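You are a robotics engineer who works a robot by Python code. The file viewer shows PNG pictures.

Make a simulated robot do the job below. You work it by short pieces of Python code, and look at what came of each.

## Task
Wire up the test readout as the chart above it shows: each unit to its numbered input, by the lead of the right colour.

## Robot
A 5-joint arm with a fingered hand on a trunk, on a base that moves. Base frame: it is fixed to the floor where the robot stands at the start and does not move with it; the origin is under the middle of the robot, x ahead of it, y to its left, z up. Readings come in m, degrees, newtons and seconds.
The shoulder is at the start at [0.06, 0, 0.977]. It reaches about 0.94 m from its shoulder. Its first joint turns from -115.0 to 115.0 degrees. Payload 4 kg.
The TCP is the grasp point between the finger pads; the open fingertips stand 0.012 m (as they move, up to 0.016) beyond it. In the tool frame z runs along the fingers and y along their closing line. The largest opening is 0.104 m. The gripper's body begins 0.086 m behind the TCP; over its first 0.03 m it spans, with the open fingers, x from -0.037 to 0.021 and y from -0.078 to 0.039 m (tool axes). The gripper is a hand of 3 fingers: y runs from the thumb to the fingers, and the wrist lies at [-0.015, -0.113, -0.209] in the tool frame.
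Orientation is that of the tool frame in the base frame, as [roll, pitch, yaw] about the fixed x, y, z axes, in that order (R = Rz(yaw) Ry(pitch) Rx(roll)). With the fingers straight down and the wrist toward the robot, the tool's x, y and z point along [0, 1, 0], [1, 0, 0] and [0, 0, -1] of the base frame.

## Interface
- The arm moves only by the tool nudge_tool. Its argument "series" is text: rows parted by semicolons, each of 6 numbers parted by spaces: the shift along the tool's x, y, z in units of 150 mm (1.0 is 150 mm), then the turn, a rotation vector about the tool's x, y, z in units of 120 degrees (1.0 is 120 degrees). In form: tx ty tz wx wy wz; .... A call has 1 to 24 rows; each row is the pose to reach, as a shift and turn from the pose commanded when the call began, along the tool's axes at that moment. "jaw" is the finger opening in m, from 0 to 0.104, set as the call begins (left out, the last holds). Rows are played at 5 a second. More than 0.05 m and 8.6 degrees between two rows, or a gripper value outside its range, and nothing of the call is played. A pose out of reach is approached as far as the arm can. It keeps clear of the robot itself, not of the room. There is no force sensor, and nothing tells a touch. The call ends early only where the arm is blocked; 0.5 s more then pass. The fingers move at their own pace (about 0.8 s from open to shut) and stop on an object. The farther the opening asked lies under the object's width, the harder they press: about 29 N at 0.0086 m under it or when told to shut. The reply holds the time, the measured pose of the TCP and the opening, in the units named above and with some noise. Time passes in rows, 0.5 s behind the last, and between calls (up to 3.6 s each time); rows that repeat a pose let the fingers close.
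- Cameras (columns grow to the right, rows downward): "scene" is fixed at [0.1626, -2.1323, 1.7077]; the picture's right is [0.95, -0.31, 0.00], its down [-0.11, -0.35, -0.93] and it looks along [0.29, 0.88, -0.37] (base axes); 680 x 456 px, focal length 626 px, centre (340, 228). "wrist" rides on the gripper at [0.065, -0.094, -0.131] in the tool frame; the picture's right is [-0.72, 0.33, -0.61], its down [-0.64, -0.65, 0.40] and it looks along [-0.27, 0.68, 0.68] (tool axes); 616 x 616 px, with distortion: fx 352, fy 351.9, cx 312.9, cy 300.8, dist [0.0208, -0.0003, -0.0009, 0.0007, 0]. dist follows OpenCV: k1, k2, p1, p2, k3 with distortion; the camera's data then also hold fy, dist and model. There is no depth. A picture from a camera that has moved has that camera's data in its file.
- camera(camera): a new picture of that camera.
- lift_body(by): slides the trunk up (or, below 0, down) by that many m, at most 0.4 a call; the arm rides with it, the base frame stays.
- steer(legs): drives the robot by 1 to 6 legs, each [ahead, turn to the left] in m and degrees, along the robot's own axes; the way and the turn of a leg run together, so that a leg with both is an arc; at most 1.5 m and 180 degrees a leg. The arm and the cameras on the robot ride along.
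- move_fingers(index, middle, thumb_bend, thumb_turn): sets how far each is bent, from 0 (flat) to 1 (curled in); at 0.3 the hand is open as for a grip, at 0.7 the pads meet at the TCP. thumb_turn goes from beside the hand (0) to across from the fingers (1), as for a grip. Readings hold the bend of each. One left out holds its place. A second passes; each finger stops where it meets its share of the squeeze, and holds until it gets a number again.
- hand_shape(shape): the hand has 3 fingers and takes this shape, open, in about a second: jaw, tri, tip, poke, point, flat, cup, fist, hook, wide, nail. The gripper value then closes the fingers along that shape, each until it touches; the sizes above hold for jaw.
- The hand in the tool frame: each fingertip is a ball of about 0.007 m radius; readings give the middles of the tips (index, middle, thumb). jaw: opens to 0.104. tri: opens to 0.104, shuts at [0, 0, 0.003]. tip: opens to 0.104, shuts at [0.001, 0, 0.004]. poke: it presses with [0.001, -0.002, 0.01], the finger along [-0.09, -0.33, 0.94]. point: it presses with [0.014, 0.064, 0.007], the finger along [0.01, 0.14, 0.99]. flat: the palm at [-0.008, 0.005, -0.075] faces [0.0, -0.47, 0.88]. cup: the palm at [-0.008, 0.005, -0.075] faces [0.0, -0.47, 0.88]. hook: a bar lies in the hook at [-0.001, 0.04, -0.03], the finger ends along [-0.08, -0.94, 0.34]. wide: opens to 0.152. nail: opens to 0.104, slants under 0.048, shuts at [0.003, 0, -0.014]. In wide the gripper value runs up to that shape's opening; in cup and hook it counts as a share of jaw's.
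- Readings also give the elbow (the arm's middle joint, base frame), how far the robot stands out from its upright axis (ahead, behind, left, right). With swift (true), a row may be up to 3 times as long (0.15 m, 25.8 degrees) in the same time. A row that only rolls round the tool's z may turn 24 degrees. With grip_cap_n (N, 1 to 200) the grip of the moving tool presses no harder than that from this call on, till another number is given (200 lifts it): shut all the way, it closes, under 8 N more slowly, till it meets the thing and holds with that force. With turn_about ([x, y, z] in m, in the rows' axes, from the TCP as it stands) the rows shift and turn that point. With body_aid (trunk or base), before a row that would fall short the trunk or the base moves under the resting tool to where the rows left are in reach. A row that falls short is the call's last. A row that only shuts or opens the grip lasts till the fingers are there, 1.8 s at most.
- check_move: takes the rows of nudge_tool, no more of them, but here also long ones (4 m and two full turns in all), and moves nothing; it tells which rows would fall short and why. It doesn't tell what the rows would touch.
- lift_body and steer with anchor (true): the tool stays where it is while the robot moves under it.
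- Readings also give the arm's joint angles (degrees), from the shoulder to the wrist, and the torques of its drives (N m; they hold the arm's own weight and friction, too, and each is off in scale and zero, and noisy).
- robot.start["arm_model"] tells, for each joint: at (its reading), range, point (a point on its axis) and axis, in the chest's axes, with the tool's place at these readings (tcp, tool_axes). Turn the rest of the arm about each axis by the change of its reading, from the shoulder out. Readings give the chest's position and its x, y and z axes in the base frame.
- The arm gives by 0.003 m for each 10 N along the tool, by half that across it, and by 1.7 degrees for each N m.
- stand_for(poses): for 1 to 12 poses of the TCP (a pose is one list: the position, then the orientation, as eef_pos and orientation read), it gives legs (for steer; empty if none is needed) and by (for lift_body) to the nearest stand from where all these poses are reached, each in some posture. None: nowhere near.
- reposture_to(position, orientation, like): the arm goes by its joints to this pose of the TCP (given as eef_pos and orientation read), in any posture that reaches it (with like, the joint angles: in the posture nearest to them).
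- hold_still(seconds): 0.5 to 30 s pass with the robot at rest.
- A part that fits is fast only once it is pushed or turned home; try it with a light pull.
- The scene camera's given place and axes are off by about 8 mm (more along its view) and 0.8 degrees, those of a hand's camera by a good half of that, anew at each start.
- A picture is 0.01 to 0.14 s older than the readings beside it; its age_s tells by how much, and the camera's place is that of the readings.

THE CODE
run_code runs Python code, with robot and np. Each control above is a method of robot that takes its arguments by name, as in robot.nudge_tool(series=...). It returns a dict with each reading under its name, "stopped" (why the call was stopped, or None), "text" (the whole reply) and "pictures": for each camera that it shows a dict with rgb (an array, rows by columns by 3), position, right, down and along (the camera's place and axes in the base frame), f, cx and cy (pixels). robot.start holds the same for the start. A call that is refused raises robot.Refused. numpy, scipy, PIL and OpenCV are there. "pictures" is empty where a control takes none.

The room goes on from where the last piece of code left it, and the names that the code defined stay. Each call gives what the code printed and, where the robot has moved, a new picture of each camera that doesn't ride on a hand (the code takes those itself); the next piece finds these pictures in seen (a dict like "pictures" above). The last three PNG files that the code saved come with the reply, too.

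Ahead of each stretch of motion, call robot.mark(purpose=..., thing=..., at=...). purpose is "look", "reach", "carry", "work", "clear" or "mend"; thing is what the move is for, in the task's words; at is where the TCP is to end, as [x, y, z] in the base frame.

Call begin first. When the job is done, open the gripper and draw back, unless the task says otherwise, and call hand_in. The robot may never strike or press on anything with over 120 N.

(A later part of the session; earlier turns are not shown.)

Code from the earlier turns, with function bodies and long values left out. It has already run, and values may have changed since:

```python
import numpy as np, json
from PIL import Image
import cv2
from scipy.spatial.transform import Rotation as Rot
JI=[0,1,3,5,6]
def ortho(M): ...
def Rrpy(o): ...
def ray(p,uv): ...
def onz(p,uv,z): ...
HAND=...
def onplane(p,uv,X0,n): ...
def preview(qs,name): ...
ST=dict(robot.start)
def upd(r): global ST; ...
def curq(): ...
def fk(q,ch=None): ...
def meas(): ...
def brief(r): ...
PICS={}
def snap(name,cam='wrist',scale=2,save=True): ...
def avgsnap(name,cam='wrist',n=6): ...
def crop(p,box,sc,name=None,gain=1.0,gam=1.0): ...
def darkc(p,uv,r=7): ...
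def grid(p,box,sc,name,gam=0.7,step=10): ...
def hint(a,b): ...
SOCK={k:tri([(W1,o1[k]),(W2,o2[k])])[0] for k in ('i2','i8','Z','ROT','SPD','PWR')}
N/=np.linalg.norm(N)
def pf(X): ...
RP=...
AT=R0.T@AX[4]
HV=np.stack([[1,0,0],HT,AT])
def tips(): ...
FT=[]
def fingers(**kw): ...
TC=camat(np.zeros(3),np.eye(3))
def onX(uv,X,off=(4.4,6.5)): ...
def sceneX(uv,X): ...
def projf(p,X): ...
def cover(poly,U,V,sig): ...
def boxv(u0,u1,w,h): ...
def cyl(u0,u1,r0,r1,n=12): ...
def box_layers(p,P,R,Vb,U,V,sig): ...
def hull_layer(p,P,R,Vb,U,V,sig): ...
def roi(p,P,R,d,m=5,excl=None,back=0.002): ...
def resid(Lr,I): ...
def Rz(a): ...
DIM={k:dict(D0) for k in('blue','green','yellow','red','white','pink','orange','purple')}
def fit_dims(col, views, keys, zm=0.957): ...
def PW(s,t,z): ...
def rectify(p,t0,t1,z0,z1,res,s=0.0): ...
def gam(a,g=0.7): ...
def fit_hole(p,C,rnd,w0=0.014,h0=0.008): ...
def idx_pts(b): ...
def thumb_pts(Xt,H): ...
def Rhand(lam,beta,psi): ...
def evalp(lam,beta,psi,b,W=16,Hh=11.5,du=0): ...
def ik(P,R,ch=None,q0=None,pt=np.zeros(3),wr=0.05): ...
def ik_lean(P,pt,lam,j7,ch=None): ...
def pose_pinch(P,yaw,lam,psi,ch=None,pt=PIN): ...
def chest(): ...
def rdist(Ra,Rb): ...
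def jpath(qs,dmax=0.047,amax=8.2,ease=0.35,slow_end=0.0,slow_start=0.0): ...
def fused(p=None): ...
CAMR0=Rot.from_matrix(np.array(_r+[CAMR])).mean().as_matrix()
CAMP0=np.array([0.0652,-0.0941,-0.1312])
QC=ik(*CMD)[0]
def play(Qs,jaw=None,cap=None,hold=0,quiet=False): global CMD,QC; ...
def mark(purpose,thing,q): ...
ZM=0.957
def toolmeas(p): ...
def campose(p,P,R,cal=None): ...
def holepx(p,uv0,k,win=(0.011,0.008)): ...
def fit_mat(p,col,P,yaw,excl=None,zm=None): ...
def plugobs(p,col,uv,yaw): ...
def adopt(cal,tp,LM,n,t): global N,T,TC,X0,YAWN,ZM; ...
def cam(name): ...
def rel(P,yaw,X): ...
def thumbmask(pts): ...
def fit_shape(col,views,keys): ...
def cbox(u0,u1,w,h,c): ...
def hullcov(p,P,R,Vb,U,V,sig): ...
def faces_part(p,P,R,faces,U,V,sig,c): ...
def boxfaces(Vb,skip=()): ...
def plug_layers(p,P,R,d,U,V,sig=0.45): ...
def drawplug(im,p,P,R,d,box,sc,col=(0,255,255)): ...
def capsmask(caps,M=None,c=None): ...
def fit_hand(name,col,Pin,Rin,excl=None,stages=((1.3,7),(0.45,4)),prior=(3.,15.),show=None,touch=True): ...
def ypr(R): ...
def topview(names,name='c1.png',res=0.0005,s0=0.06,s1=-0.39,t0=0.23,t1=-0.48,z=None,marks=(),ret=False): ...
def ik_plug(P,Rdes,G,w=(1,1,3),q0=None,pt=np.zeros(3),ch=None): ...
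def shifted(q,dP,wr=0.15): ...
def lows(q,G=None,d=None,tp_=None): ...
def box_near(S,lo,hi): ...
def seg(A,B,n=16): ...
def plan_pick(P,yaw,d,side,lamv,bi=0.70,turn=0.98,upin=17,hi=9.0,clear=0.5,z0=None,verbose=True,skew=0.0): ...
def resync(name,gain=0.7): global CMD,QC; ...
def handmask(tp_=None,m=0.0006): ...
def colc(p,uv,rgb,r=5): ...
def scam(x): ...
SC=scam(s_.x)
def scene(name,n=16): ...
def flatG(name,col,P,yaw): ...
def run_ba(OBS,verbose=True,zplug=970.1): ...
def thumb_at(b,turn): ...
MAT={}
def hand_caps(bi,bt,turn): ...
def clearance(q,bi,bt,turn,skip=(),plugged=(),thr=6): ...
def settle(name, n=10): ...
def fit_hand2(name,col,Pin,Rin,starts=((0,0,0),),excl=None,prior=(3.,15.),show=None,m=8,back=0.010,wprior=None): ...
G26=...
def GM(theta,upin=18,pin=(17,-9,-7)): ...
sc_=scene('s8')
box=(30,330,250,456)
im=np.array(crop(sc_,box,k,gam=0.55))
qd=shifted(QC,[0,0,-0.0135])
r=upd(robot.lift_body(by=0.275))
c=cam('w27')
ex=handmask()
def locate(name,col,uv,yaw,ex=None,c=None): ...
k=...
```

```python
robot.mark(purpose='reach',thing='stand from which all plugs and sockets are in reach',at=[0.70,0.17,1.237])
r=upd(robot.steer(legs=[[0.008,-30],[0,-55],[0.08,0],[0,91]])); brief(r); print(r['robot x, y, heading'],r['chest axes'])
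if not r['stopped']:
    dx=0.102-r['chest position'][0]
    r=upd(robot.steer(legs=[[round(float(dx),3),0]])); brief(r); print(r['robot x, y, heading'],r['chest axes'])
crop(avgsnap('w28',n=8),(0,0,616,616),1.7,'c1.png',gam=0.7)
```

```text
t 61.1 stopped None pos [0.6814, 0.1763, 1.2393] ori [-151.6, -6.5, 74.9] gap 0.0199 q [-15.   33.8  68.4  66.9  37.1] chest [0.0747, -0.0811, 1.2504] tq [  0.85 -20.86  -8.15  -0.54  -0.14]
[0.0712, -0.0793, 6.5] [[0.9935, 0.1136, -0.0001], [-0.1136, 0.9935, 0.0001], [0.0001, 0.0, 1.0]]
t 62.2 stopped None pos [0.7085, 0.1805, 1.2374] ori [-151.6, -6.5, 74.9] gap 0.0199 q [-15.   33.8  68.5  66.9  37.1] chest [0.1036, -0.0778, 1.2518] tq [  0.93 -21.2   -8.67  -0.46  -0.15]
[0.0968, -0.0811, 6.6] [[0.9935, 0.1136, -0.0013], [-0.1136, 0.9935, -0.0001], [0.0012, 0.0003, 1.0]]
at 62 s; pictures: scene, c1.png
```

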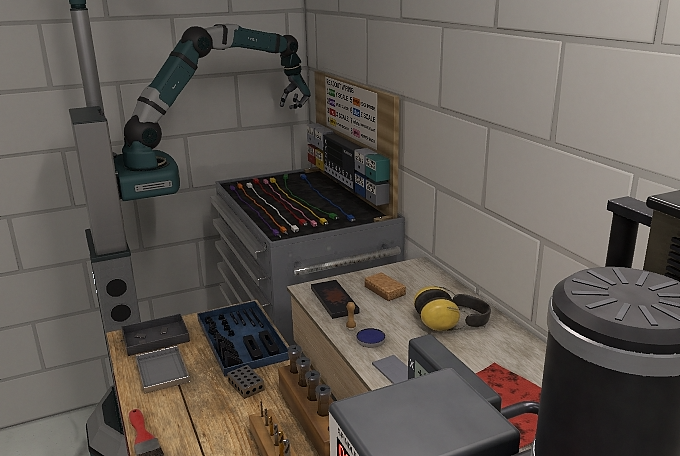

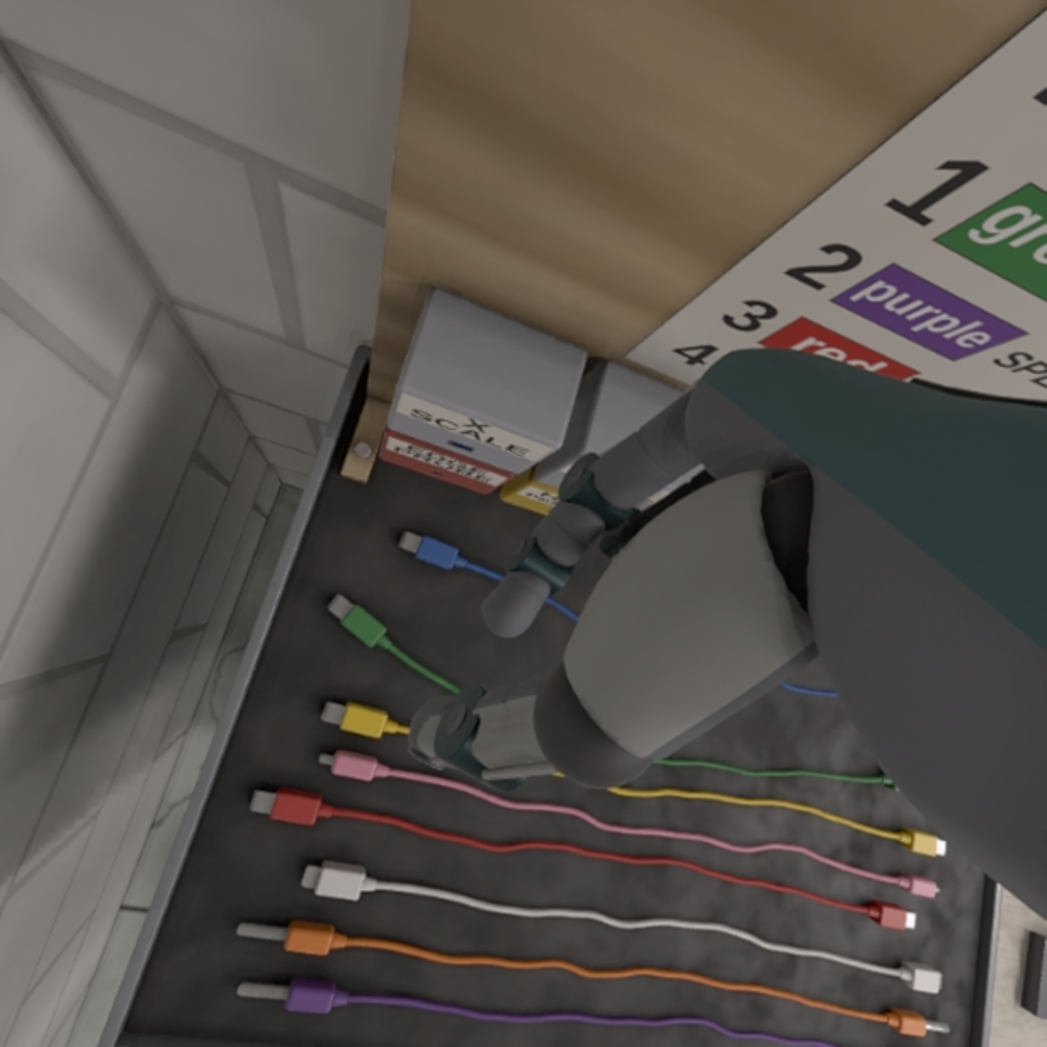

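```python
CHS=[np.array([0.1036,-0.0778,1.2518])]
Pm,Rm=meas(); A0=Rz(6.52); CH0=(np.array([0.1030,-0.0778,1.2515]),A0)
def chest():
    c=np.array(ST['chest position']); c0=CH0[0].copy()
    if abs(c[2]-c0[2])>0.004: c0[2]=c[2]
    return c0,CH0[1]
def toolmeas(p):
    if 'tm' in p: return p['tm']
    st=p['st']; c=np.array(st['chest position']); A=ortho(np.array(st['chest axes']).T)
    if np.linalg.norm(c-CH0[0])<0.006: c=0.3*c+0.7*CH0[0]
    Pf,Rf=fk(np.array(st['joint angles'])[JI],(c,A)); M=ortho(np.stack([p['right'],p['down'],p['along']],1)); Rt=M@CAMR0.T
    Rm=Rot.from_matrix(np.array([Rrpy(st['orientation']),Rf,Rt])).mean().as_matrix()
    return np.average([st['eef_pos'],Pf,p['position']-Rm@CAMP0],0,weights=[1,0.6,1]),Rm
print((fk(curq())[0]-Pm)*1000,(toolmeas(PICS['w28'])[0]-Pm)*1000)
CMD=toolmeas(PICS['w28']); QC=ik(*CMD,q0=curq())[0]
def thumb_pts(Xt,H):
    D=-2.4+0.75*(H+8.2)-Xt*Xt/250; tip=np.array([Xt,H,D]); ang=np.radians(np.interp(H,[-48,-35,-8],[38,30,15])); d=np.array([Xt/130,-np.sin(ang),np.cos(ang)]); d/=np.linalg.norm(d)
    return np.array([tip,tip-21*d,[Xt*0.45,-3+(H+30)*0.2,-69],[4,25,-100]])
def thumb_num(X,H): return 0.45+(H+34+X*X/700)/100, 1-X/150
def thumb_at(b,turn): X=(1-turn)*150; return thumb_pts(X,-34+100*(b-0.45)-X*X/700)
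RI,RT=4.6,7.2
def plan_lat(P,yaw,d,theta=57,lam=0.,bi=0.757,upin=17,hi=7.8,clear=2.2,gap=5.5,z0=None,verbose=False):
    Rp=Rz(yaw); O=np.array([P[0],P[1],ZM if z0 is None else z0]); W,Hh,L=d['W']*1000,d['H']*1000,d['L']*1000
    I=idx_pts(bi); it=HV.T@I[0]/1000; tgt=O+Rp@np.array([-upin,W/2+RI+clear,hi])/1000; th=np.radians(theta); cdir=np.array([np.sin(th),-np.cos(th)])
    c,A=chest(); sh=c+A@[0.06,0,0]; beta=np.degrees(np.arctan2(P[1]-sh[1],P[0]-sh[0]))-yaw; j7=(-90-theta+beta+180)%360-180
    for it_ in range(8):
        j7=np.clip(j7,-171.4,171.4); q,e=ik_lean(tgt,it,lam,j7); Pq,Rq=fk(q); toP=lambda X:((X@HV/1000)@Rq.T+Pq-O)@Rp*1000
        for l in np.arange(38,12,-0.25):
            xy=I[0,:2]+cdir*l; Tp=toP(thumb_pts(*xy)); dd,C,S=box_near(seg(Tp[0],Tp[1]),[-L-20,-W/2+clear,0],[20,W/2+clear,Hh])
            if dd<RT: break
        du=C[0]+upin; j7+=np.degrees(du/27)*0.9
    n=(C-S)/dd; out=dict(q=q,e=e,a=Rp.T@Rq@AT,normal=np.degrees(np.arctan2(-n[2],abs(n[1]))),du=du,l=l,thumb=Tp[0],topen=thumb_num(*(I[0,:2]+cdir*(l+gap))),xy=xy,bi=bi)
    if verbose: print({k:np.round(v,3).tolist() for k,v in out.items()})
    out.update(cdir=cdir,toP=toP); return out
def tshut(pk,F=10.):
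    c=pk['cdir']; return thumb_num(pk['xy'][0]-c[0]*(F/1.7+1.2),pk['xy'][1]-c[1]*(F/2.2+1.2))
for k in MAT:
    P,y=MAT[k]; pk=plan_lat(P,y,DIM[k[:-1]]); cl=[c for c in clearance(pk['q'],0.757,*pk['topen'],skip=(k,),thr=1.0) if c[2]!='mat']
    print(k,pk['q'].round(0),'e %.1f n %.0f du %.1f'%(pk['e'],pk['normal'],pk['du']),cl)
```

```text
[-0.2301 -0.4979  1.6392] [ 0.0755 -0.0911  0.293 ]
blueL [-17.  54.  80.  45. 144.] e 0.0 n 25 du -0.0 [(0.2, 'cam', 'units')]
yellowL [-22.  41. 108.  31. 147.] e 0.0 n 25 du -0.0 [(-7.1, 'idx2', 'pinkL'), (-7.1, 'idx2', 'pinkL.boot'), (-6.7, 'idx1', 'pinkL'), (-5.0, 'idx1', 'pinkL.boot')]
greenL [-24.  49.  92.  39. 170.] e 0.0 n 25 du 0.0 [(-2.8, 'mid3', 'yellowL.nose'), (-2.0, 'mid2', 'yellowL.nose'), (-1.4, 'mid3', 'yellowL'), (-0.6, 'mid2', 'yellowL'), (0.3, 'idx3', 'yellowL')]
pinkL [-23.  38. 114.  28. 144.] e 0.0 n 16 du -0.0 [(-3.8, 'th1', 'yellowL')]
redL [-28.  37. 118.  26. 152.] e 0.0 n 25 du -0.0 [(-4.3, 'idx2', 'whiteL'), (-3.2, 'idx3', 'whiteL'), (-0.4, 'idx2', 'whiteL.nose'), (0.4, 'mid3', 'whiteL')]
whiteL [-25.  32. 128.  20. 148.] e 0.0 n 25 du -0.0 [(-0.2, 'mid3', 'purpleL'), (0.6, 'mid2', 'purpleL')]
orangeL [-29.  30. 133.  17. 152.] e 0.0 n 16 du -0.0 [(-6.4, 'idx2', 'purpleL'), (-4.0, 'idx2', 'purpleL.boot'), (-2.5, 'idx1', 'purpleL'), (-0.9, 'mid3', 'rimF'), (0.7, 'idx3', 'purpleL.boot')]
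purpleL [-30.  28. 139.  13. 152.] e 0.0 n 16 du -0.0 [(-8.6, 'idx3', 'rimF'), (-7.4, 'idx2', 'rimF'), (-4.5, 'mid2', 'rimF'), (-3.2, 'mid3', 'rimF'), (-0.3, 'th1', 'orangeL')]
whiteR [ 34.  47.  95.  38. -92.] e 0.0 n 25 du -0.0 [(-3.0, 'mid3', 'redR'), (-2.6, 'idx3', 'redR'), (-2.2, 'mid2', 'redR'), (-1.8, 'idx2', 'redR'), (-1.4, 'mid3', 'redR.nose'), (-0.6, 'mid2', 'redR.nose')]
blueR [ 25.  85.  18.  77. -78.] e 0.0 n 25 du 0.0 [(-16.7, 'flange', 'units'), (-15.0, 'palmM', 'units'), (-9.8, 'mid3', 'units'), (-3.8, 'wrist', 'units')]
greenR [ 25.  67.  55.  58. -83.] e 0.0 n 25 du 0.0 []
yellowR [ 27.  59.  72.  50. -85.] e 0.0 n 25 du 0.0 [(-2.4, 'mid3', 'greenR.boot'), (-1.6, 'mid2', 'greenR.boot')]
pinkR [ 29.  54.  81.  45. -87.] e 0.0 n 16 du 0.0 [(-1.9, 'th1', 'redR.nose'), (-1.7, 'idx2', 'yellowR'), (-0.7, 'idx2', 'yellowR.boot'), (-0.4, 'idx1', 'yellowR')]
redR [ 28.  49.  91.  40. -85.] e 0.0 n 25 du -0.0 []
orangeR [ 36.  43. 103.  33. -93.] e 0.0 n 16 du 0.0 [(-2.5, 'th1', 'purpleR'), (0.4, 'th1', 'purpleR.boot')]
purpleR [ 39.  42. 107.  31. -97.] e 0.0 n 16 du 0.0 [(-8.3, 'idx2', 'orangeR'), (-5.5, 'idx2', 'orangeR.boot'), (-5.1, 'idx1', 'orangeR'), (-1.2, 'mid3', 'whiteR'), (-0.4, 'mid2', 'whiteR'), (0.6, 'idx1', 'orangeR.boot'), (0.6, 'idx3', 'orangeR.boot'), (0.9, 'mid3', 'whiteR.boot')]
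at 62 s; pictures: none, as the robot has not moved
```

```python
import inspect, time
print(list(PICS.keys()))
p=avgsnap('w40',n=8); Image.fromarray(gam(p['rgb'])).resize((1232,1232),Image.LANCZOS).save('c1.png')
s=scene('s40'); Image.fromarray(gam(s['rgb'])).resize((1360,912),Image.LANCZOS).save('c2.png')
```

```text
['w1', 's1', 's2', 'w2', 's3', 'w3', 's4', 'w4', 's5', 'w5', 'w6', 'w7', 'w8', 's6', 'w9', 'w10', 'w11', 'w12', 'w13', 'w14', 'w15', 's7', 'w16', 'w17', 'w18', 'w19', 'w20', 'w21', 'w22', 'w23', 'w24', 'w25', 'w26', 's8', 'w27', 'w28']
at 62 s; pictures: c1.png, c2.png
```

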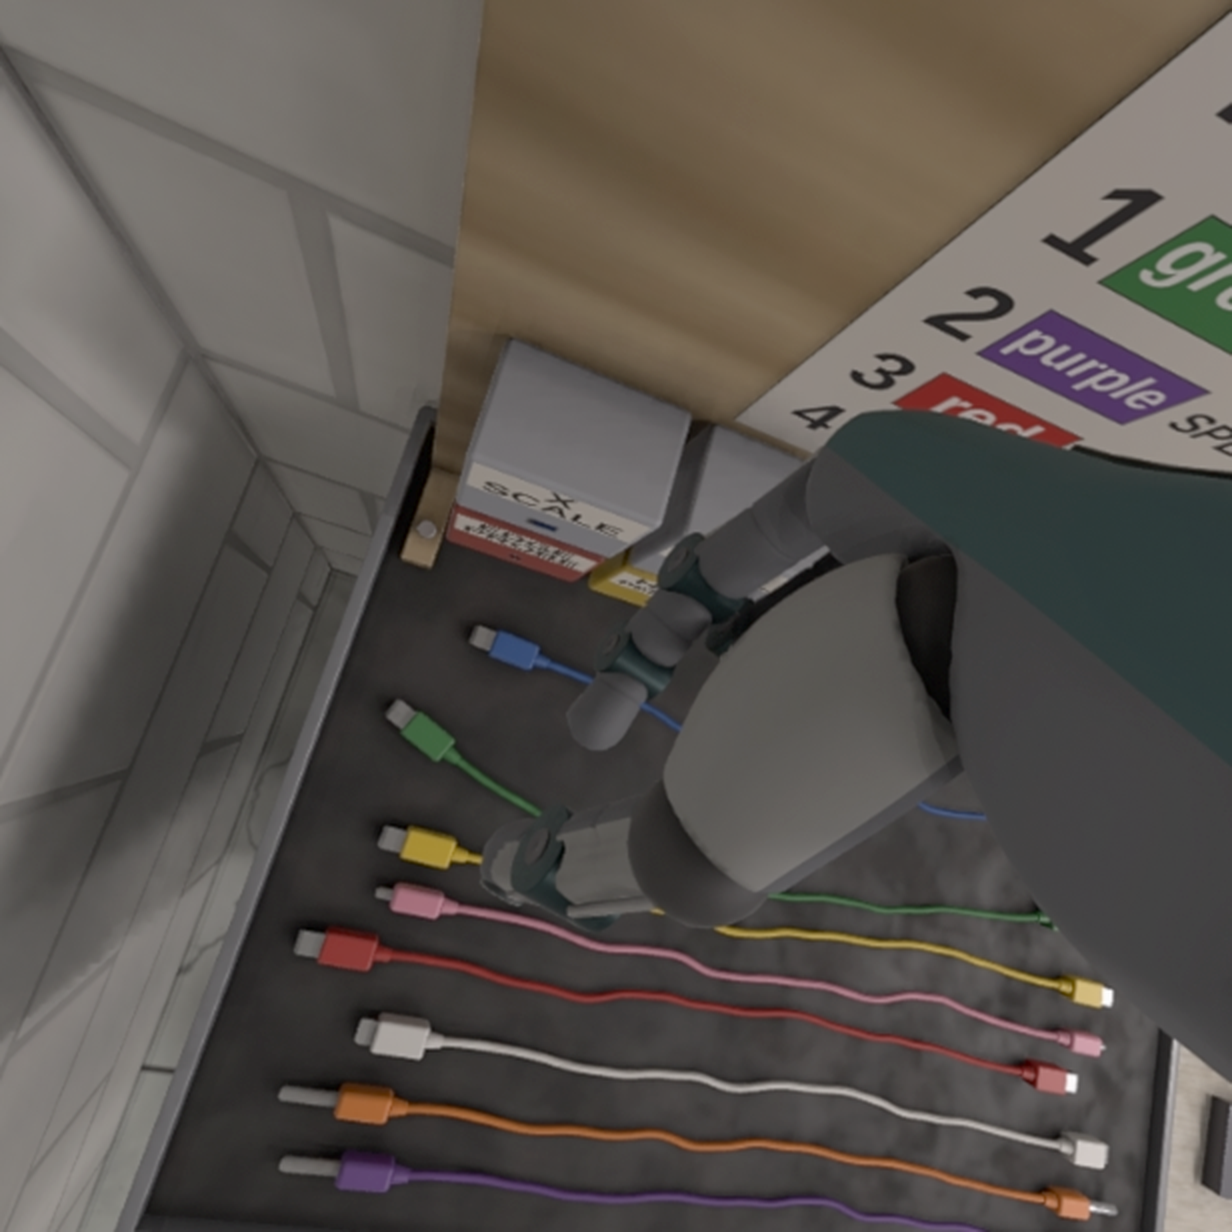

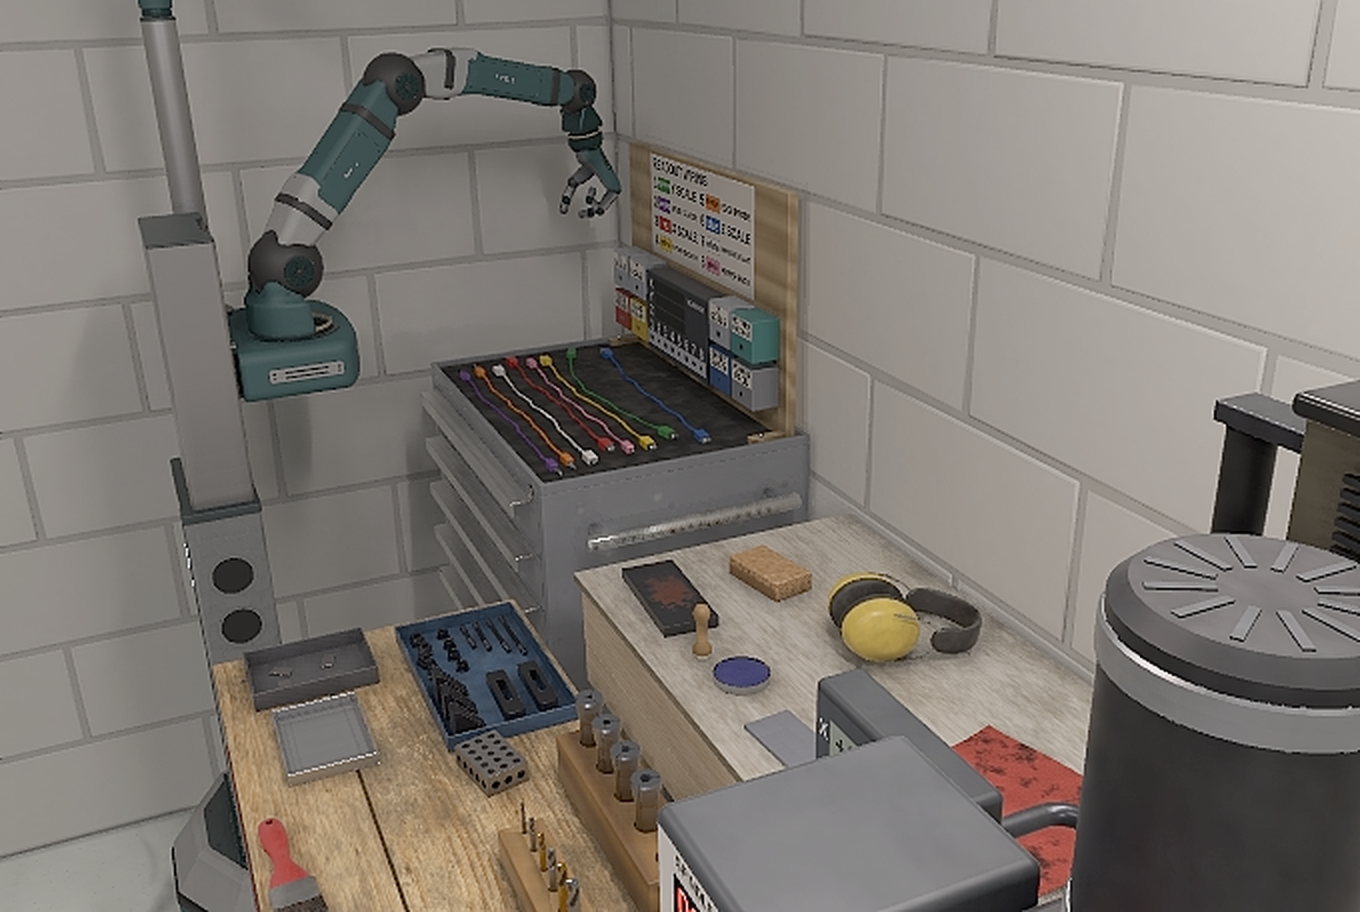

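```python
print([ (b, (t@HV.T*1000).round(1)[2].tolist()) for b,t in FT][-30:])
print({k:v for k,v in ST.items() if k not in('pictures','text')})
c,A=chest(); print('shoulder',pf(c+A@[0.06,0,0]))
P,y=MAT['blueR']; robot.mark(purpose='reach',thing='blue lead, right plug',at=[float(P[0]),float(P[1]),float(ZM+0.01)])
fingers(thumb_bend=0.70,thumb_turn=0.74)
```

```text
[([0.73, 0.76, 0.49, 0.98], [2.6, -34.8, -22.4]), ([0.77, 0.94, 0.55, 0.89], [21.3, -26.7, -17.9]), ([0.77, 1.0, 0.45, 0.88], [22.6, -37.7, -26.1]), ([0.77, 1.0, 0.5, 0.88], [22.0, -33.7, -24.9]), ([0.76, 1.0, 0.56, 0.87], [23.1, -20.5, -14.0]), ([0.77, 1.0, 0.4, 0.88], [25.1, -35.4, -24.9]), ([0.74, 1.0, 0.53, 0.98], [2.7, -34.1, -22.1]), ([0.74, 1.0, 0.58, 0.99], [2.8, -25.7, -13.5]), ([0.74, 1.0, 0.49, 0.99], [2.0, -34.4, -20.9]), ([0.74, 1.0, 0.58, 1.0], [1.4, -24.1, -12.8]), ([0.73, 1.0, 0.59, 1.0], [3.3, -21.2, -11.9]), ([0.77, 1.0, 0.54, 1.0], [-4.6, -28.6, -16.8]), ([0.75, 1.0, 0.48, 0.97], [5.1, -36.1, -23.6]), ([0.77, 1.0, 0.51, 0.97], [4.9, -33.6, -22.7]), ([0.77, 1.0, 0.56, 0.98], [6.0, -28.9, -15.8]), ([0.78, 1.0, 0.56, 0.98], [4.3, -29.2, -15.5]), ([0.75, 1.0, 0.53, 0.98], [4.3, -32.7, -21.6])]
{'stopped': None, 'time_s': 62.2, 'eef_pos': [0.7085, 0.1805, 1.2374], 'orientation': [-151.6, -6.5, 74.9], 'finger_gap': 0.0199, 'shape': 'fingers', 'bend': [0.75, 1.0, 0.55, 0.98], 'fingertips': [[0.0064, -0.0046, -0.0042], [-0.01, -0.0075, -0.0579], [0.0042, -0.0383, 0.0032]], 'joint angles': [-15.0, 33.8, 0.0, 68.5, 0.0, 66.9, 37.1], 'joint torques': [0.93, -21.2, -1.21, -8.67, -0.11, -0.46, -0.15], 'elbow': [0.3657, 0.0089, 1.5111], 'trunk travel left (down, up)': [-0.764, 0.226], 'robot x, y, heading': [0.0968, -0.0811, 6.6], 'stands out': [0.706, 0.286, 0.326, 0.326], 'chest position': [0.1036, -0.0778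, 1.2518], 'chest axes': [[0.9935, 0.1136, -0.0013], [-0.1136, 0.9935, -0.0001], [0.0012, 0.0003, 1.0]]}
shoulder [-0.6476 -0.0882  1.2515]
bend [0.75, 1.0, 0.7, 0.89] stopped None gap 0.0034 
 tips tool [[6.4, -4.6, -4.2], [-10.0, -7.5, -57.9], [21.7, -10.9, 2.6]] 
 XHD [[6.4, -1.1, -6.1], [-10.0, 28.9, -50.8], [21.7, -10.3, -4.5]]
at 63 s; pictures: scene
```

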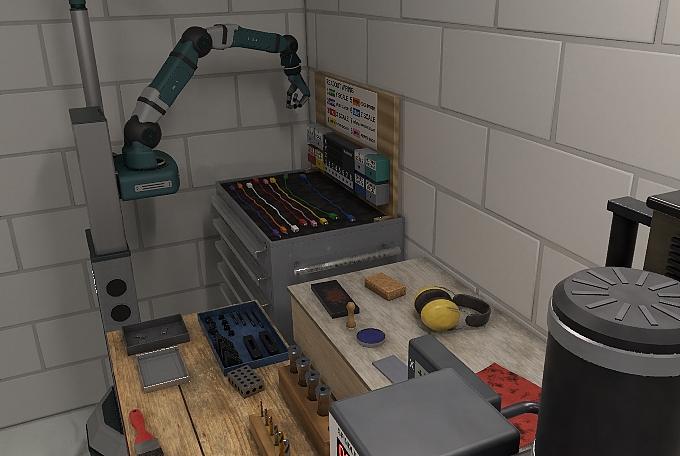

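```python
p=settle('w41'); r=robot.camera(camera='wrist'); print({k:v for k,v in r.items() if k in('time_s','bend','fingertips','finger_gap')}); print(np.array(r['fingertips'])@HV.T*1000)
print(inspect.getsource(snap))
Image.fromarray(gam(p['rgb'])).resize((1232,1232),Image.LANCZOS).save('c1.png')
```

```text
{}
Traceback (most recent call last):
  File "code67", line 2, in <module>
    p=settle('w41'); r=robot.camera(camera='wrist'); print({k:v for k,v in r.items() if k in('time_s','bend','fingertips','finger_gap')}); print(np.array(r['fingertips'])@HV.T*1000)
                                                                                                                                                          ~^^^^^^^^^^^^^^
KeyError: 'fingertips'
at 63 s; pictures: none, as the robot has not moved
```

```python
print(r.keys(), r.get('text'))
im=gam(p['rgb']).copy(); im=cv2.resize(im,(1232,1232),interpolation=cv2.INTER_CUBIC)
for X in [(21.7,-10.3,-4.5),(39,-10.8,-9),(6.4,-1.1,-6.1)]:
    uv=projf(TC,HV.T@np.array(X)/1000)[0]; cv2.circle(im,(int(uv[0]*2+.5),int(uv[1]*2+.5)),30,(0,255,255),1)
Image.fromarray(im).save('c1.png')
```

```text
dict_keys(['stopped', 'text', 'taken', 'pictures']) taken
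at 63 s; pictures: c1.png
```

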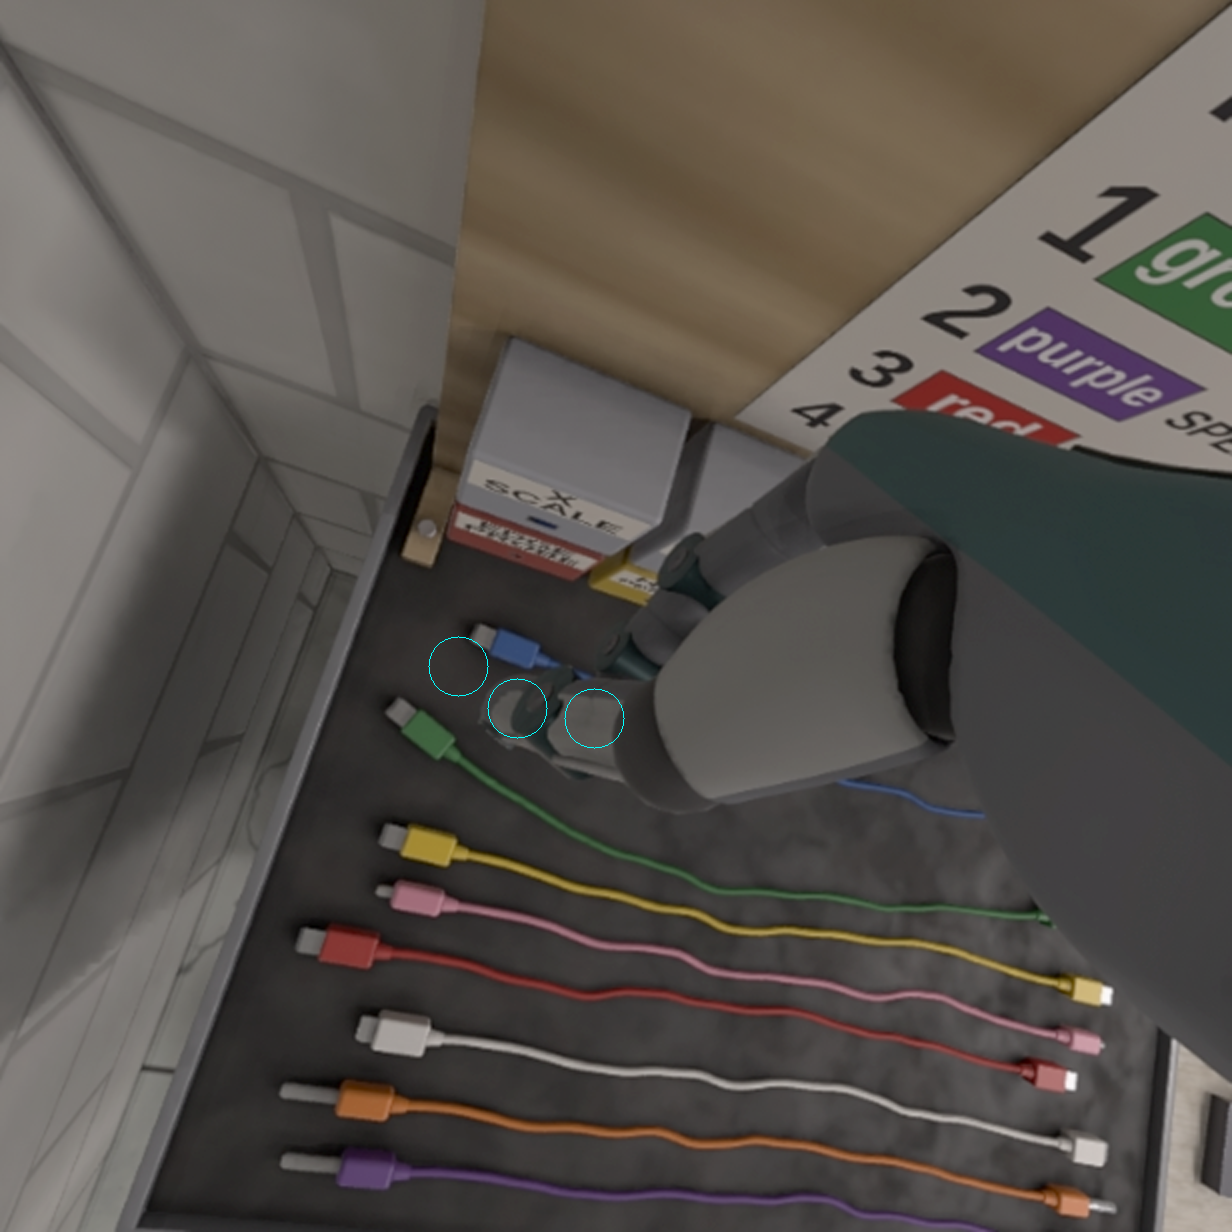

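```python
fingers(thumb_turn=0.74); p=settle('w41')
im=gam(p['rgb']).copy(); im=cv2.resize(im,(1232,1232),interpolation=cv2.INTER_CUBIC)
for X in tips()[[0,2]]:
    uv=projf(TC,X)[0]; cv2.circle(im,(int(uv[0]*2+.5),int(uv[1]*2+.5)),30,(0,255,255),1)
Image.fromarray(im[400:1000,300:1000]).save('c1.png'); print(ST['text'])
```

```text
bend [0.75, 1.0, 0.71, 0.82] stopped None gap 0.0108 
 tips tool [[6.4, -4.6, -4.2], [-10.0, -7.5, -57.9], [29.9, -9.7, 0.0]] 
 XHD [[6.4, -1.1, -6.1], [-10.0, 28.9, -50.8], [29.9, -7.7, -5.8]]
time_s: 64.6
eef_pos: [0.7077, 0.1798, 1.2383]
orientation: [-151.6, -6.5, 74.9]
finger_gap: 0.0108
shape: fingers
bend: [0.75, 1.0, 0.71, 0.82]
fingertips: [[0.0064, -0.0046, -0.0042], [-0.01, -0.0075, -0.0579], [0.0299, -0.0097, 0.0]]
joint angles: [-15.0, 33.8, 0.0, 68.4, 0.0, 66.9, 37.1]
joint torques: [1.19, -20.82, -1.31, -8.3, -0.1, -0.55, -0.18]
elbow: [0.3657, 0.0089, 1.5111]
trunk travel left (down, up): [-0.764, 0.226]
robot x, y, heading: [0.0967, -0.0811, 6.6]
stands out: [0.704, 0.286, 0.326, 0.326]
chest position: [0.1016, -0.0787, 1.2505]
chest axes: [[0.9935, 0.1136, -0.0001], [-0.1136, 0.9935, -0.0001], [0.0, 0.0001, 1.0]]
at 65 s; pictures: scene, c1.png
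```

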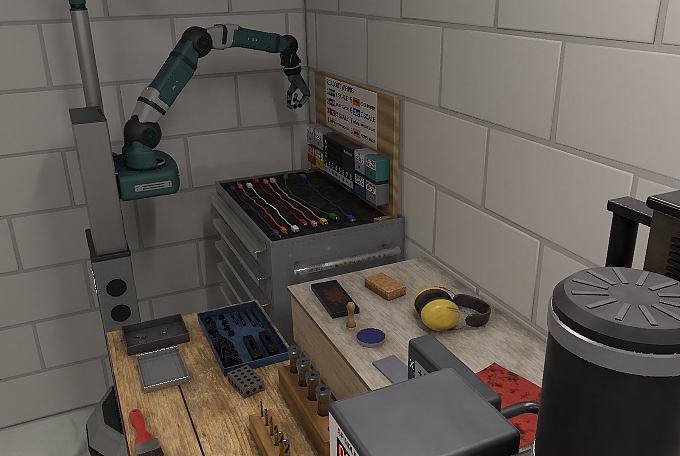

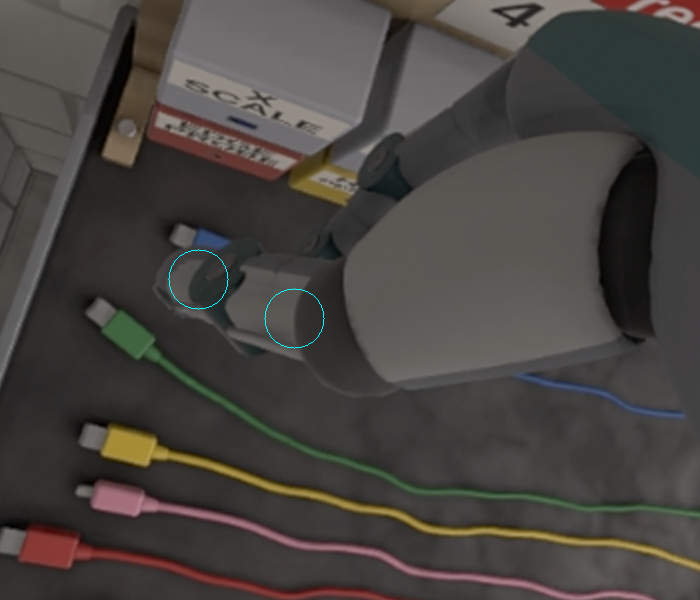

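```python
RI=6.2
def thumb_hd(X,H): return thumb_pts(X,H)
def plan2(P,yaw,d,theta,lam=0.,bi=0.757,upin=17,hi=8.5,clear=1.5,itip=None):
    """hand pose with the pinch line at angle theta, index tip beside the plug's left side"""
    Rp=Rz(yaw); O=np.array([P[0],P[1],ZM]); W=d['W']*1000
    I0=idx_pts(bi)[0] if itip is None else np.array(itip,float); it=HV.T@I0/1000; tgt=O+Rp@np.array([-upin,W/2+RI+clear,hi])/1000
    c,A=chest(); sh=c+A@[0.06,0,0]; beta=np.degrees(np.arctan2(P[1]-sh[1],P[0]-sh[0]))-yaw; j7=(-90-theta+beta+180)%360-180
    for _ in range(5):
        q,e=ik_lean(tgt,it,lam,np.clip(j7,-171.4,171.4)); u=HV@fk(q)[1].T@Rp[:,0]; th=np.degrees(np.arctan2(-u[1],-u[0])); j7+=-(theta-th)
    Pq,Rq=fk(q); toP=lambda X:((np.array(X,float)@HV/1000)@Rq.T+Pq-O)@Rp*1000
    return dict(q=q,e=e,th=th,a=Rp.T@Rq@AT,toP=toP,I0=I0)
def capsXY(bi,X,H):
    I=idx_pts(bi); Tp=thumb_pts(X,H); C=hand_caps(bi,0.5,0.9); o=[]
    for c in C:
        if c[0]=='th1': c=('th1',Tp[0],Tp[1],8.8)
        if c[0]=='th2': c=('th2',Tp[1],Tp[2],9.8)
        if c[0]=='th3': c=('th3',Tp[2],Tp[3],15)
        o.append(c)
    return o
src=inspect.getsource(clearance).replace('def clearance(q,bi,bt,turn,','def clr(q,bi,X,H,').replace('hand_caps(bi,bt,turn)','capsXY(bi,X,H)'); exec(src)
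P,y=MAT['blueR']
for th in(72,76,80):
  for lam in(0,4):
    pk=plan2(P,y,DIM['blue'],th,lam); X,H=pk['I0'][:2]+35*np.array([np.sin(np.radians(th)),-np.cos(np.radians(th))])
    print(th,lam,pk['q'].round(1),round(pk['th'],1),pk['a'].round(3),clr(pk['q'],0.757,X,H,skip=('blueR',),thr=3))
pk=plan2(P,y,DIM['blue'],76,4)
qh=shifted(pk['q'],-0.035*Rz(y)[:,0]-0.025*N+[0,0,0.06]); qm=ik_lean(PW(-0.16,-0.12,1.17),np.zeros(3),4,-30)[0]
Qs=jpath([QC,qm,qh]); print(len(Qs),[ (clr(q,0.757,30,-8,thr=25)[:1]) for q in Qs])
```

```text
72 0 [ 24.5  78.9  30.5  70.6 -92.2] 72.0 [ 0.  0. -1.] [(-12.0, 'flange', 'units'), (-11.8, 'palmM', 'units'), (-6.6, 'mid3', 'units'), (-1.2, 'wrist', 'units'), (1.3, 'idx1', 'mat'), (2.6, 'idx2', 'mat')]
72 4 [ 24.5  72.6  42.9  60.5 -92.2] 72.0 [ 0.024  0.066 -0.998] [(-8.8, 'palmM', 'units'), (-3.8, 'mid3', 'units'), (-3.5, 'flange', 'units'), (1.3, 'idx1', 'mat'), (2.5, 'idx2', 'mat'), (2.9, 'th1', 'mat')]
76 0 [ 24.4  77.6  33.   69.4 -96.1] 76.0 [ 0.  0. -1.] [(-10.1, 'flange', 'units'), (-7.3, 'palmM', 'units'), (-2.1, 'mid3', 'units'), (-0.3, 'wrist', 'units'), (1.3, 'idx1', 'mat'), (2.6, 'idx2', 'mat')]
76 4 [ 24.4  71.8  44.5  59.7 -96.1] 76.0 [ 0.024  0.066 -0.998] [(-4.4, 'palmM', 'units'), (-1.6, 'flange', 'units'), (0.6, 'mid3', 'units'), (1.3, 'idx1', 'mat'), (1.3, 'th1', 'mat'), (2.4, 'idx2', 'mat')]
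80 0 [  24.3   76.4   35.4   68.2 -100. ] 80.0 [ 0.  0. -1.] [(-8.1, 'flange', 'units'), (-2.6, 'palmM', 'units'), (0.8, 'wrist', 'units'), (1.3, 'idx1', 'mat'), (2.0, 'th1', 'mat'), (2.6, 'idx2', 'mat'), (2.6, 'mid3', 'units')]
80 4 [  24.3   71.    46.1   58.9 -100. ] 80.0 [ 0.024  0.066 -0.998] [(-0.3, 'th1', 'mat'), (0.3, 'palmM', 'units'), (0.5, 'flange', 'units'), (1.3, 'idx1', 'mat'), (2.3, 'idx2', 'mat')]
14 [[], [], [], [], [], [], [], [], [], [], [], [], [(21.7, 'palmM', 'units')], [(18.3, 'palmM', 'units')]]
at 65 s; pictures: none, as the robot has not moved
```

```python
resync('w41')
Qs=jpath([QC,qm,qh]); mark('reach','blue lead, right plug',pk['q']); r=play(Qs)
print(r['bend'],(tips()@HV.T*1000).round(1).tolist())
p=settle('w42'); Image.fromarray(gam(p['rgb'])).resize((1232,1232),Image.LANCZOS).save('c1.png')
```

```text
t 68.1 rows 14 stopped None | err mm [ 0.2 -1.   0. ] deg [-0.04 -0.1   0.13] | q [ 22.4  57.7  61.7  56.5 -94.2] gap 0.0122
[0.75, 1.0, 0.69, 0.8] [[6.4, -1.1, -6.1], [-10.0, 28.9, -50.8], [32.6, -8.1, -6.5]]
settled after 3
at 68 s; pictures: scene, c1.png
```

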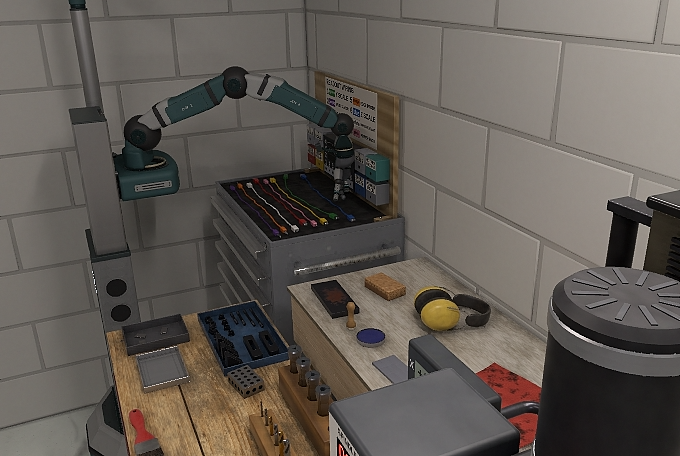

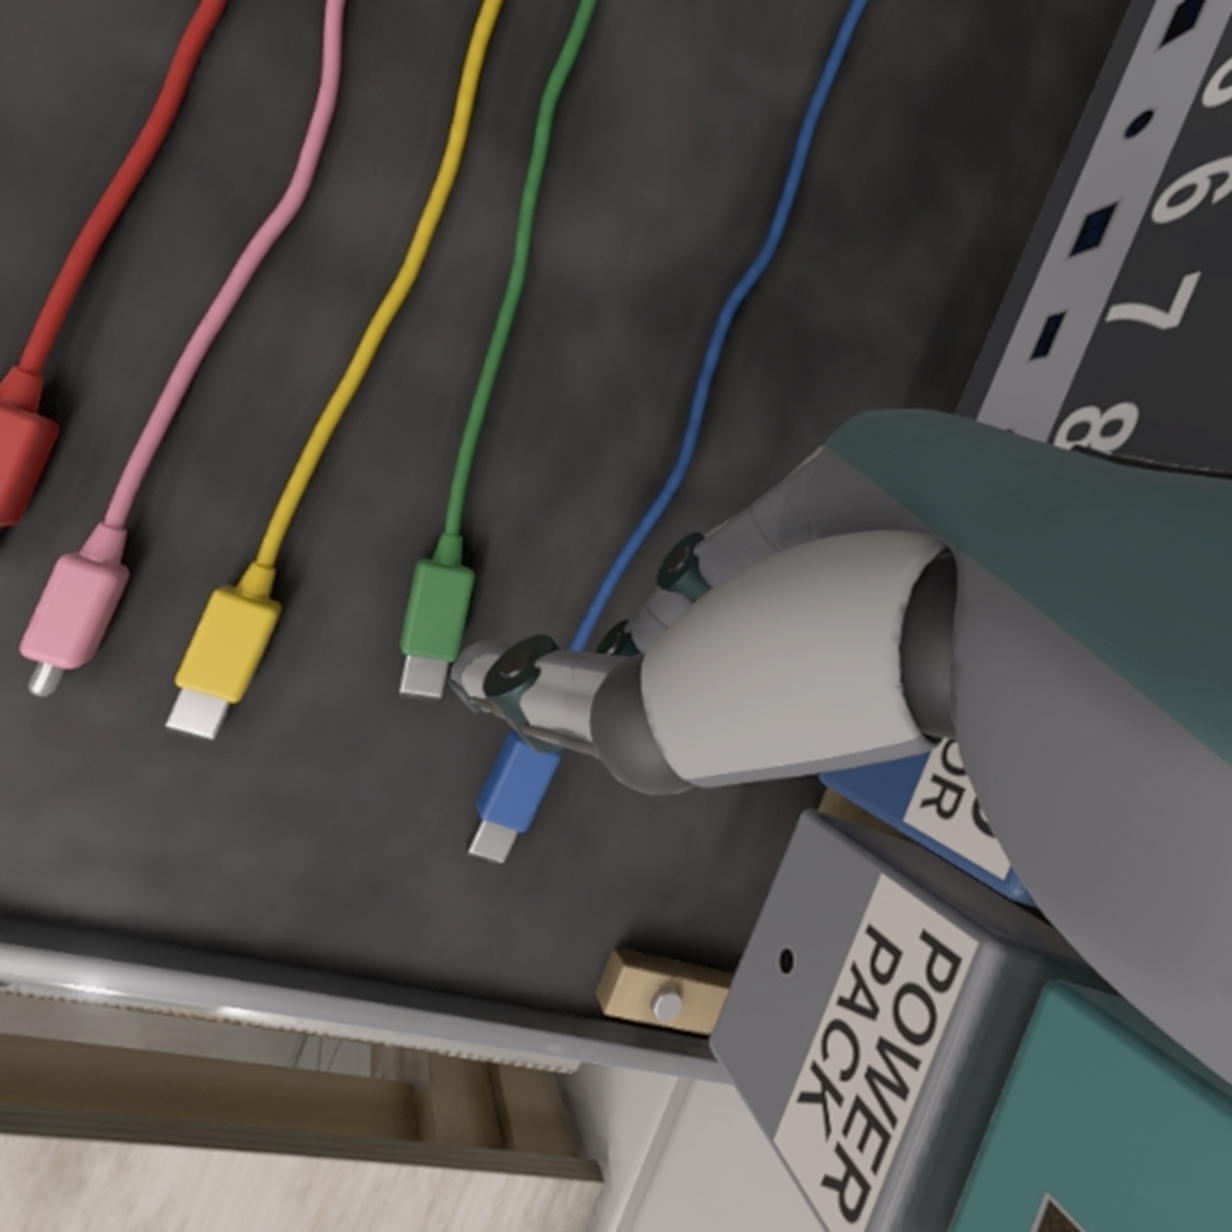

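```python
c=cam('w42'); hm=handmask(); 
for k in ['i5','i6','i7','PWR']:
    uv=projf(c,SOCK[k])[0]; uv2,x=holepx(c,uv,k); print(k,uv.round(1),(uv2-uv).round(2),x.round(1),(pf(onplane(c,uv2,SOCK[k],N))-pf(SOCK[k])).round(4)*1000)
NEW={}
for col,uv in [('blue',(260,392)),('green',(219,305)),('yellow',(113,322)),('pink',(37,305))]:
    P0_,y0=MAT[col+'R']; P,y,e=fit_mat(c,col,P0_,y0,excl=hm); P2,y2,e2=locate('w42',col,uv,y0,ex=hm)
    print(col,pf(P0_).round(4),round(y0,1),'->',pf(P).round(4),round(y,1),round(e,1),'|',pf(P2).round(4),round(y2,1),round(e2,1)); NEW[col]=(P,y) if e<e2 else (P2,y2)
box=(0,250,330,450); im=np.array(crop(c,box,4,gam=0.7))
for col,(P,y) in NEW.items(): drawplug(im,c,P,Rz(y),DIM[col],box,4)
Image.fromarray(im).save('c1.png')
```

```text
i5 [567.8  60.7] [1.12 0.85] [-1.1  1.   7.1  8.4] [ 0.  -1.1  1. ]
i6 [544.8 114.1] [1.13 0.55] [-0.7  0.9 12.7  8.8] [-0.  -0.7  0.9]
i7 [522.1 167. ] [1.28 0.54] [-0.6  1.  13.1  5.5] [ 0.  -0.6  1. ]
PWR [391.  480.2] [ 1.7  -0.16] [0.8 1.1 5.9 8.4] [0.  0.8 1.1]
blue [-0.0702 -0.4118  0.9659] -87.7 -> [-0.0686 -0.4115  0.9659] -86.5 6.7 | [-0.0686 -0.4115  0.9659] -86.5 6.7
green [-0.1129 -0.4012  0.9659] -83.1 -> [-0.1026 -0.4086  0.9659] -70.7 11.2 | [-0.1099 -0.37    0.9659] -72.7 7.4
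yellow [-0.1606 -0.3994  0.9659] -83.6 -> [-0.1594 -0.3987  0.9659] -83.5 12.0 | [-0.1594 -0.3987  0.9659] -83.5 12.0
pink [-0.196  -0.4017  0.9664] -83.8 -> [-0.1939 -0.4018  0.9664] -82.6 13.0 | [-0.1939 -0.4018  0.9664] -82.6 12.9
at 68 s; pictures: c1.png
```

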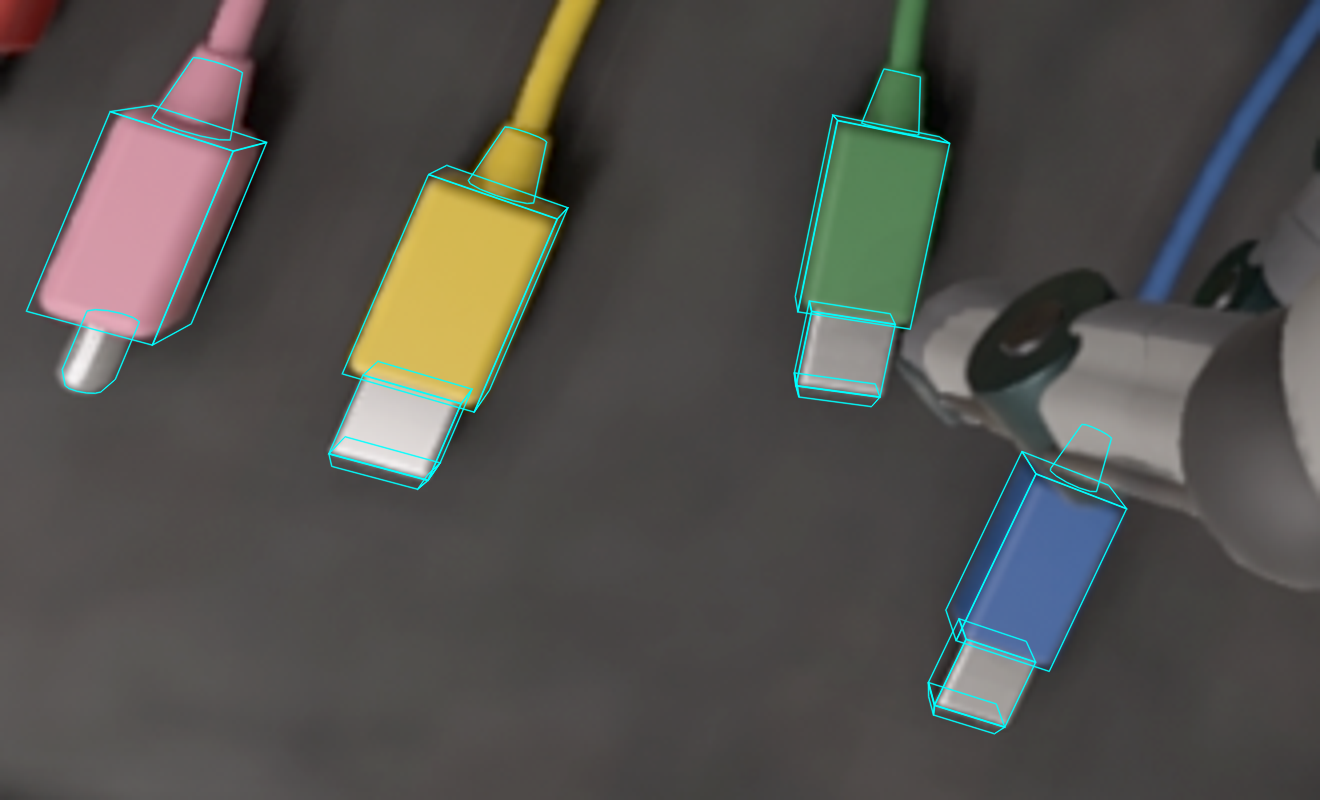

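```python
MAT['blueR']=NEW['blue']; MAT['greenR']=NEW['green']; MAT['yellowR']=NEW['yellow']; MAT['pinkR']=NEW['pink']
fingers(index=0.765,thumb_bend=0.685,thumb_turn=0.65); p=settle('w43')
def showtips(p,name='c1.png',box=(150,200,500,500),sc=3):
    im=np.array(crop(p,box,sc,gam=0.7))
    for X in np.array(p['st']['fingertips'])[[0,2]]:
        uv=(projf(TC,X)[0]-box[:2]+.5)*sc; cv2.circle(im,(int(uv[0]),int(uv[1])),15*sc,(0,255,255),1)
    Image.fromarray(im).save(name)
showtips(p)
```

```text
bend [0.76, 1.0, 0.69, 0.79] stopped None gap 0.0171 
 tips tool [[6.2, -6.0, -5.9], [-10.0, -7.5, -57.9], [37.0, -13.2, -1.2]] 
 XHD [[6.2, -1.2, -8.3], [-10.0, 28.9, -50.8], [37.0, -9.8, -8.9]]
settled after 4
at 69 s; pictures: scene, c1.png
```

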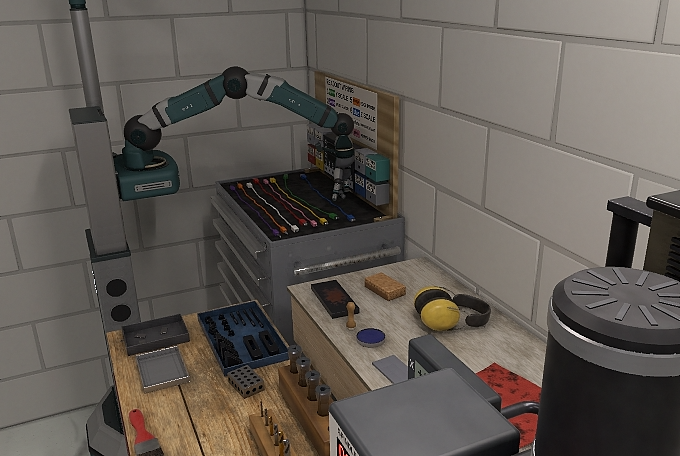

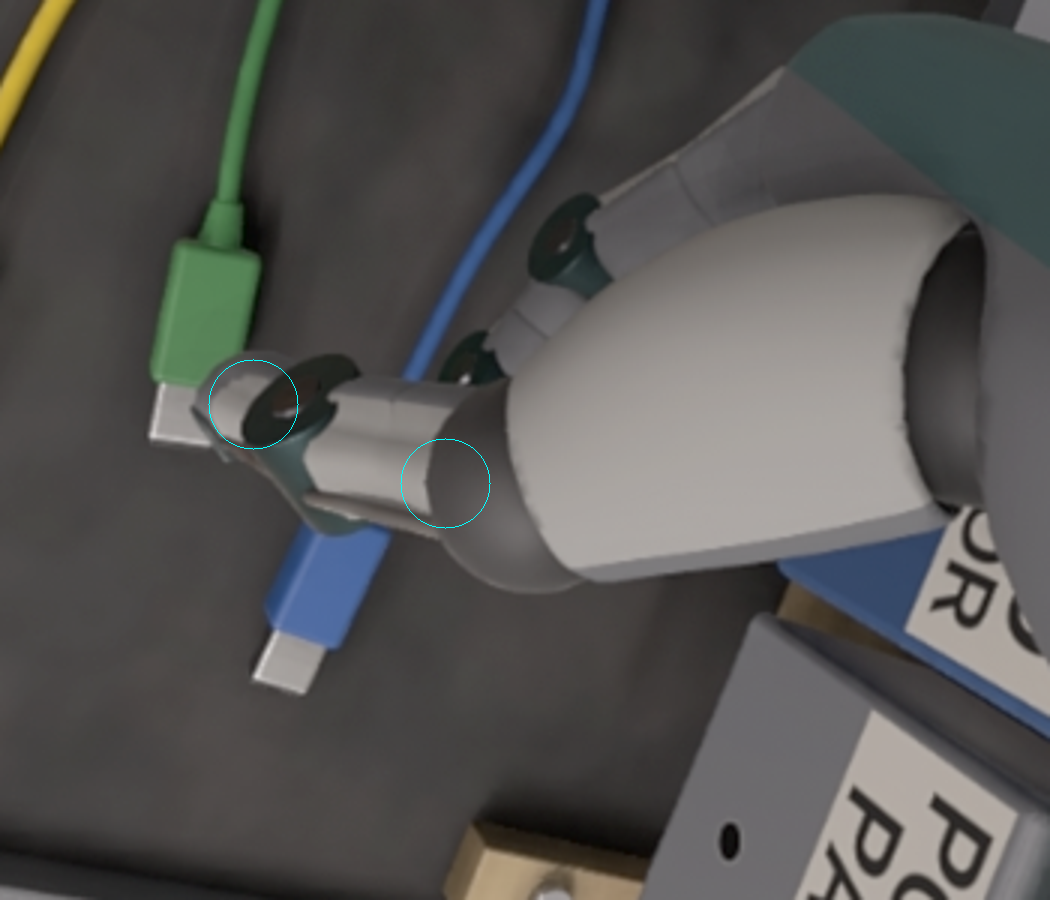

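```python
fingers(thumb_turn=0.54); p=settle('w44'); showtips(p); print(ST['time_s'])
```

```text
bend [0.76, 1.0, 0.42, 0.79] stopped None gap 0.0178 
 tips tool [[6.2, -6.0, -5.9], [-10.0, -7.5, -57.9], [37.7, -11.4, -2.3]] 
 XHD [[6.2, -1.2, -8.3], [-10.0, 28.9, -50.8], [37.7, -7.7, -8.7]]
69.8
at 70 s; pictures: scene, c1.png
```

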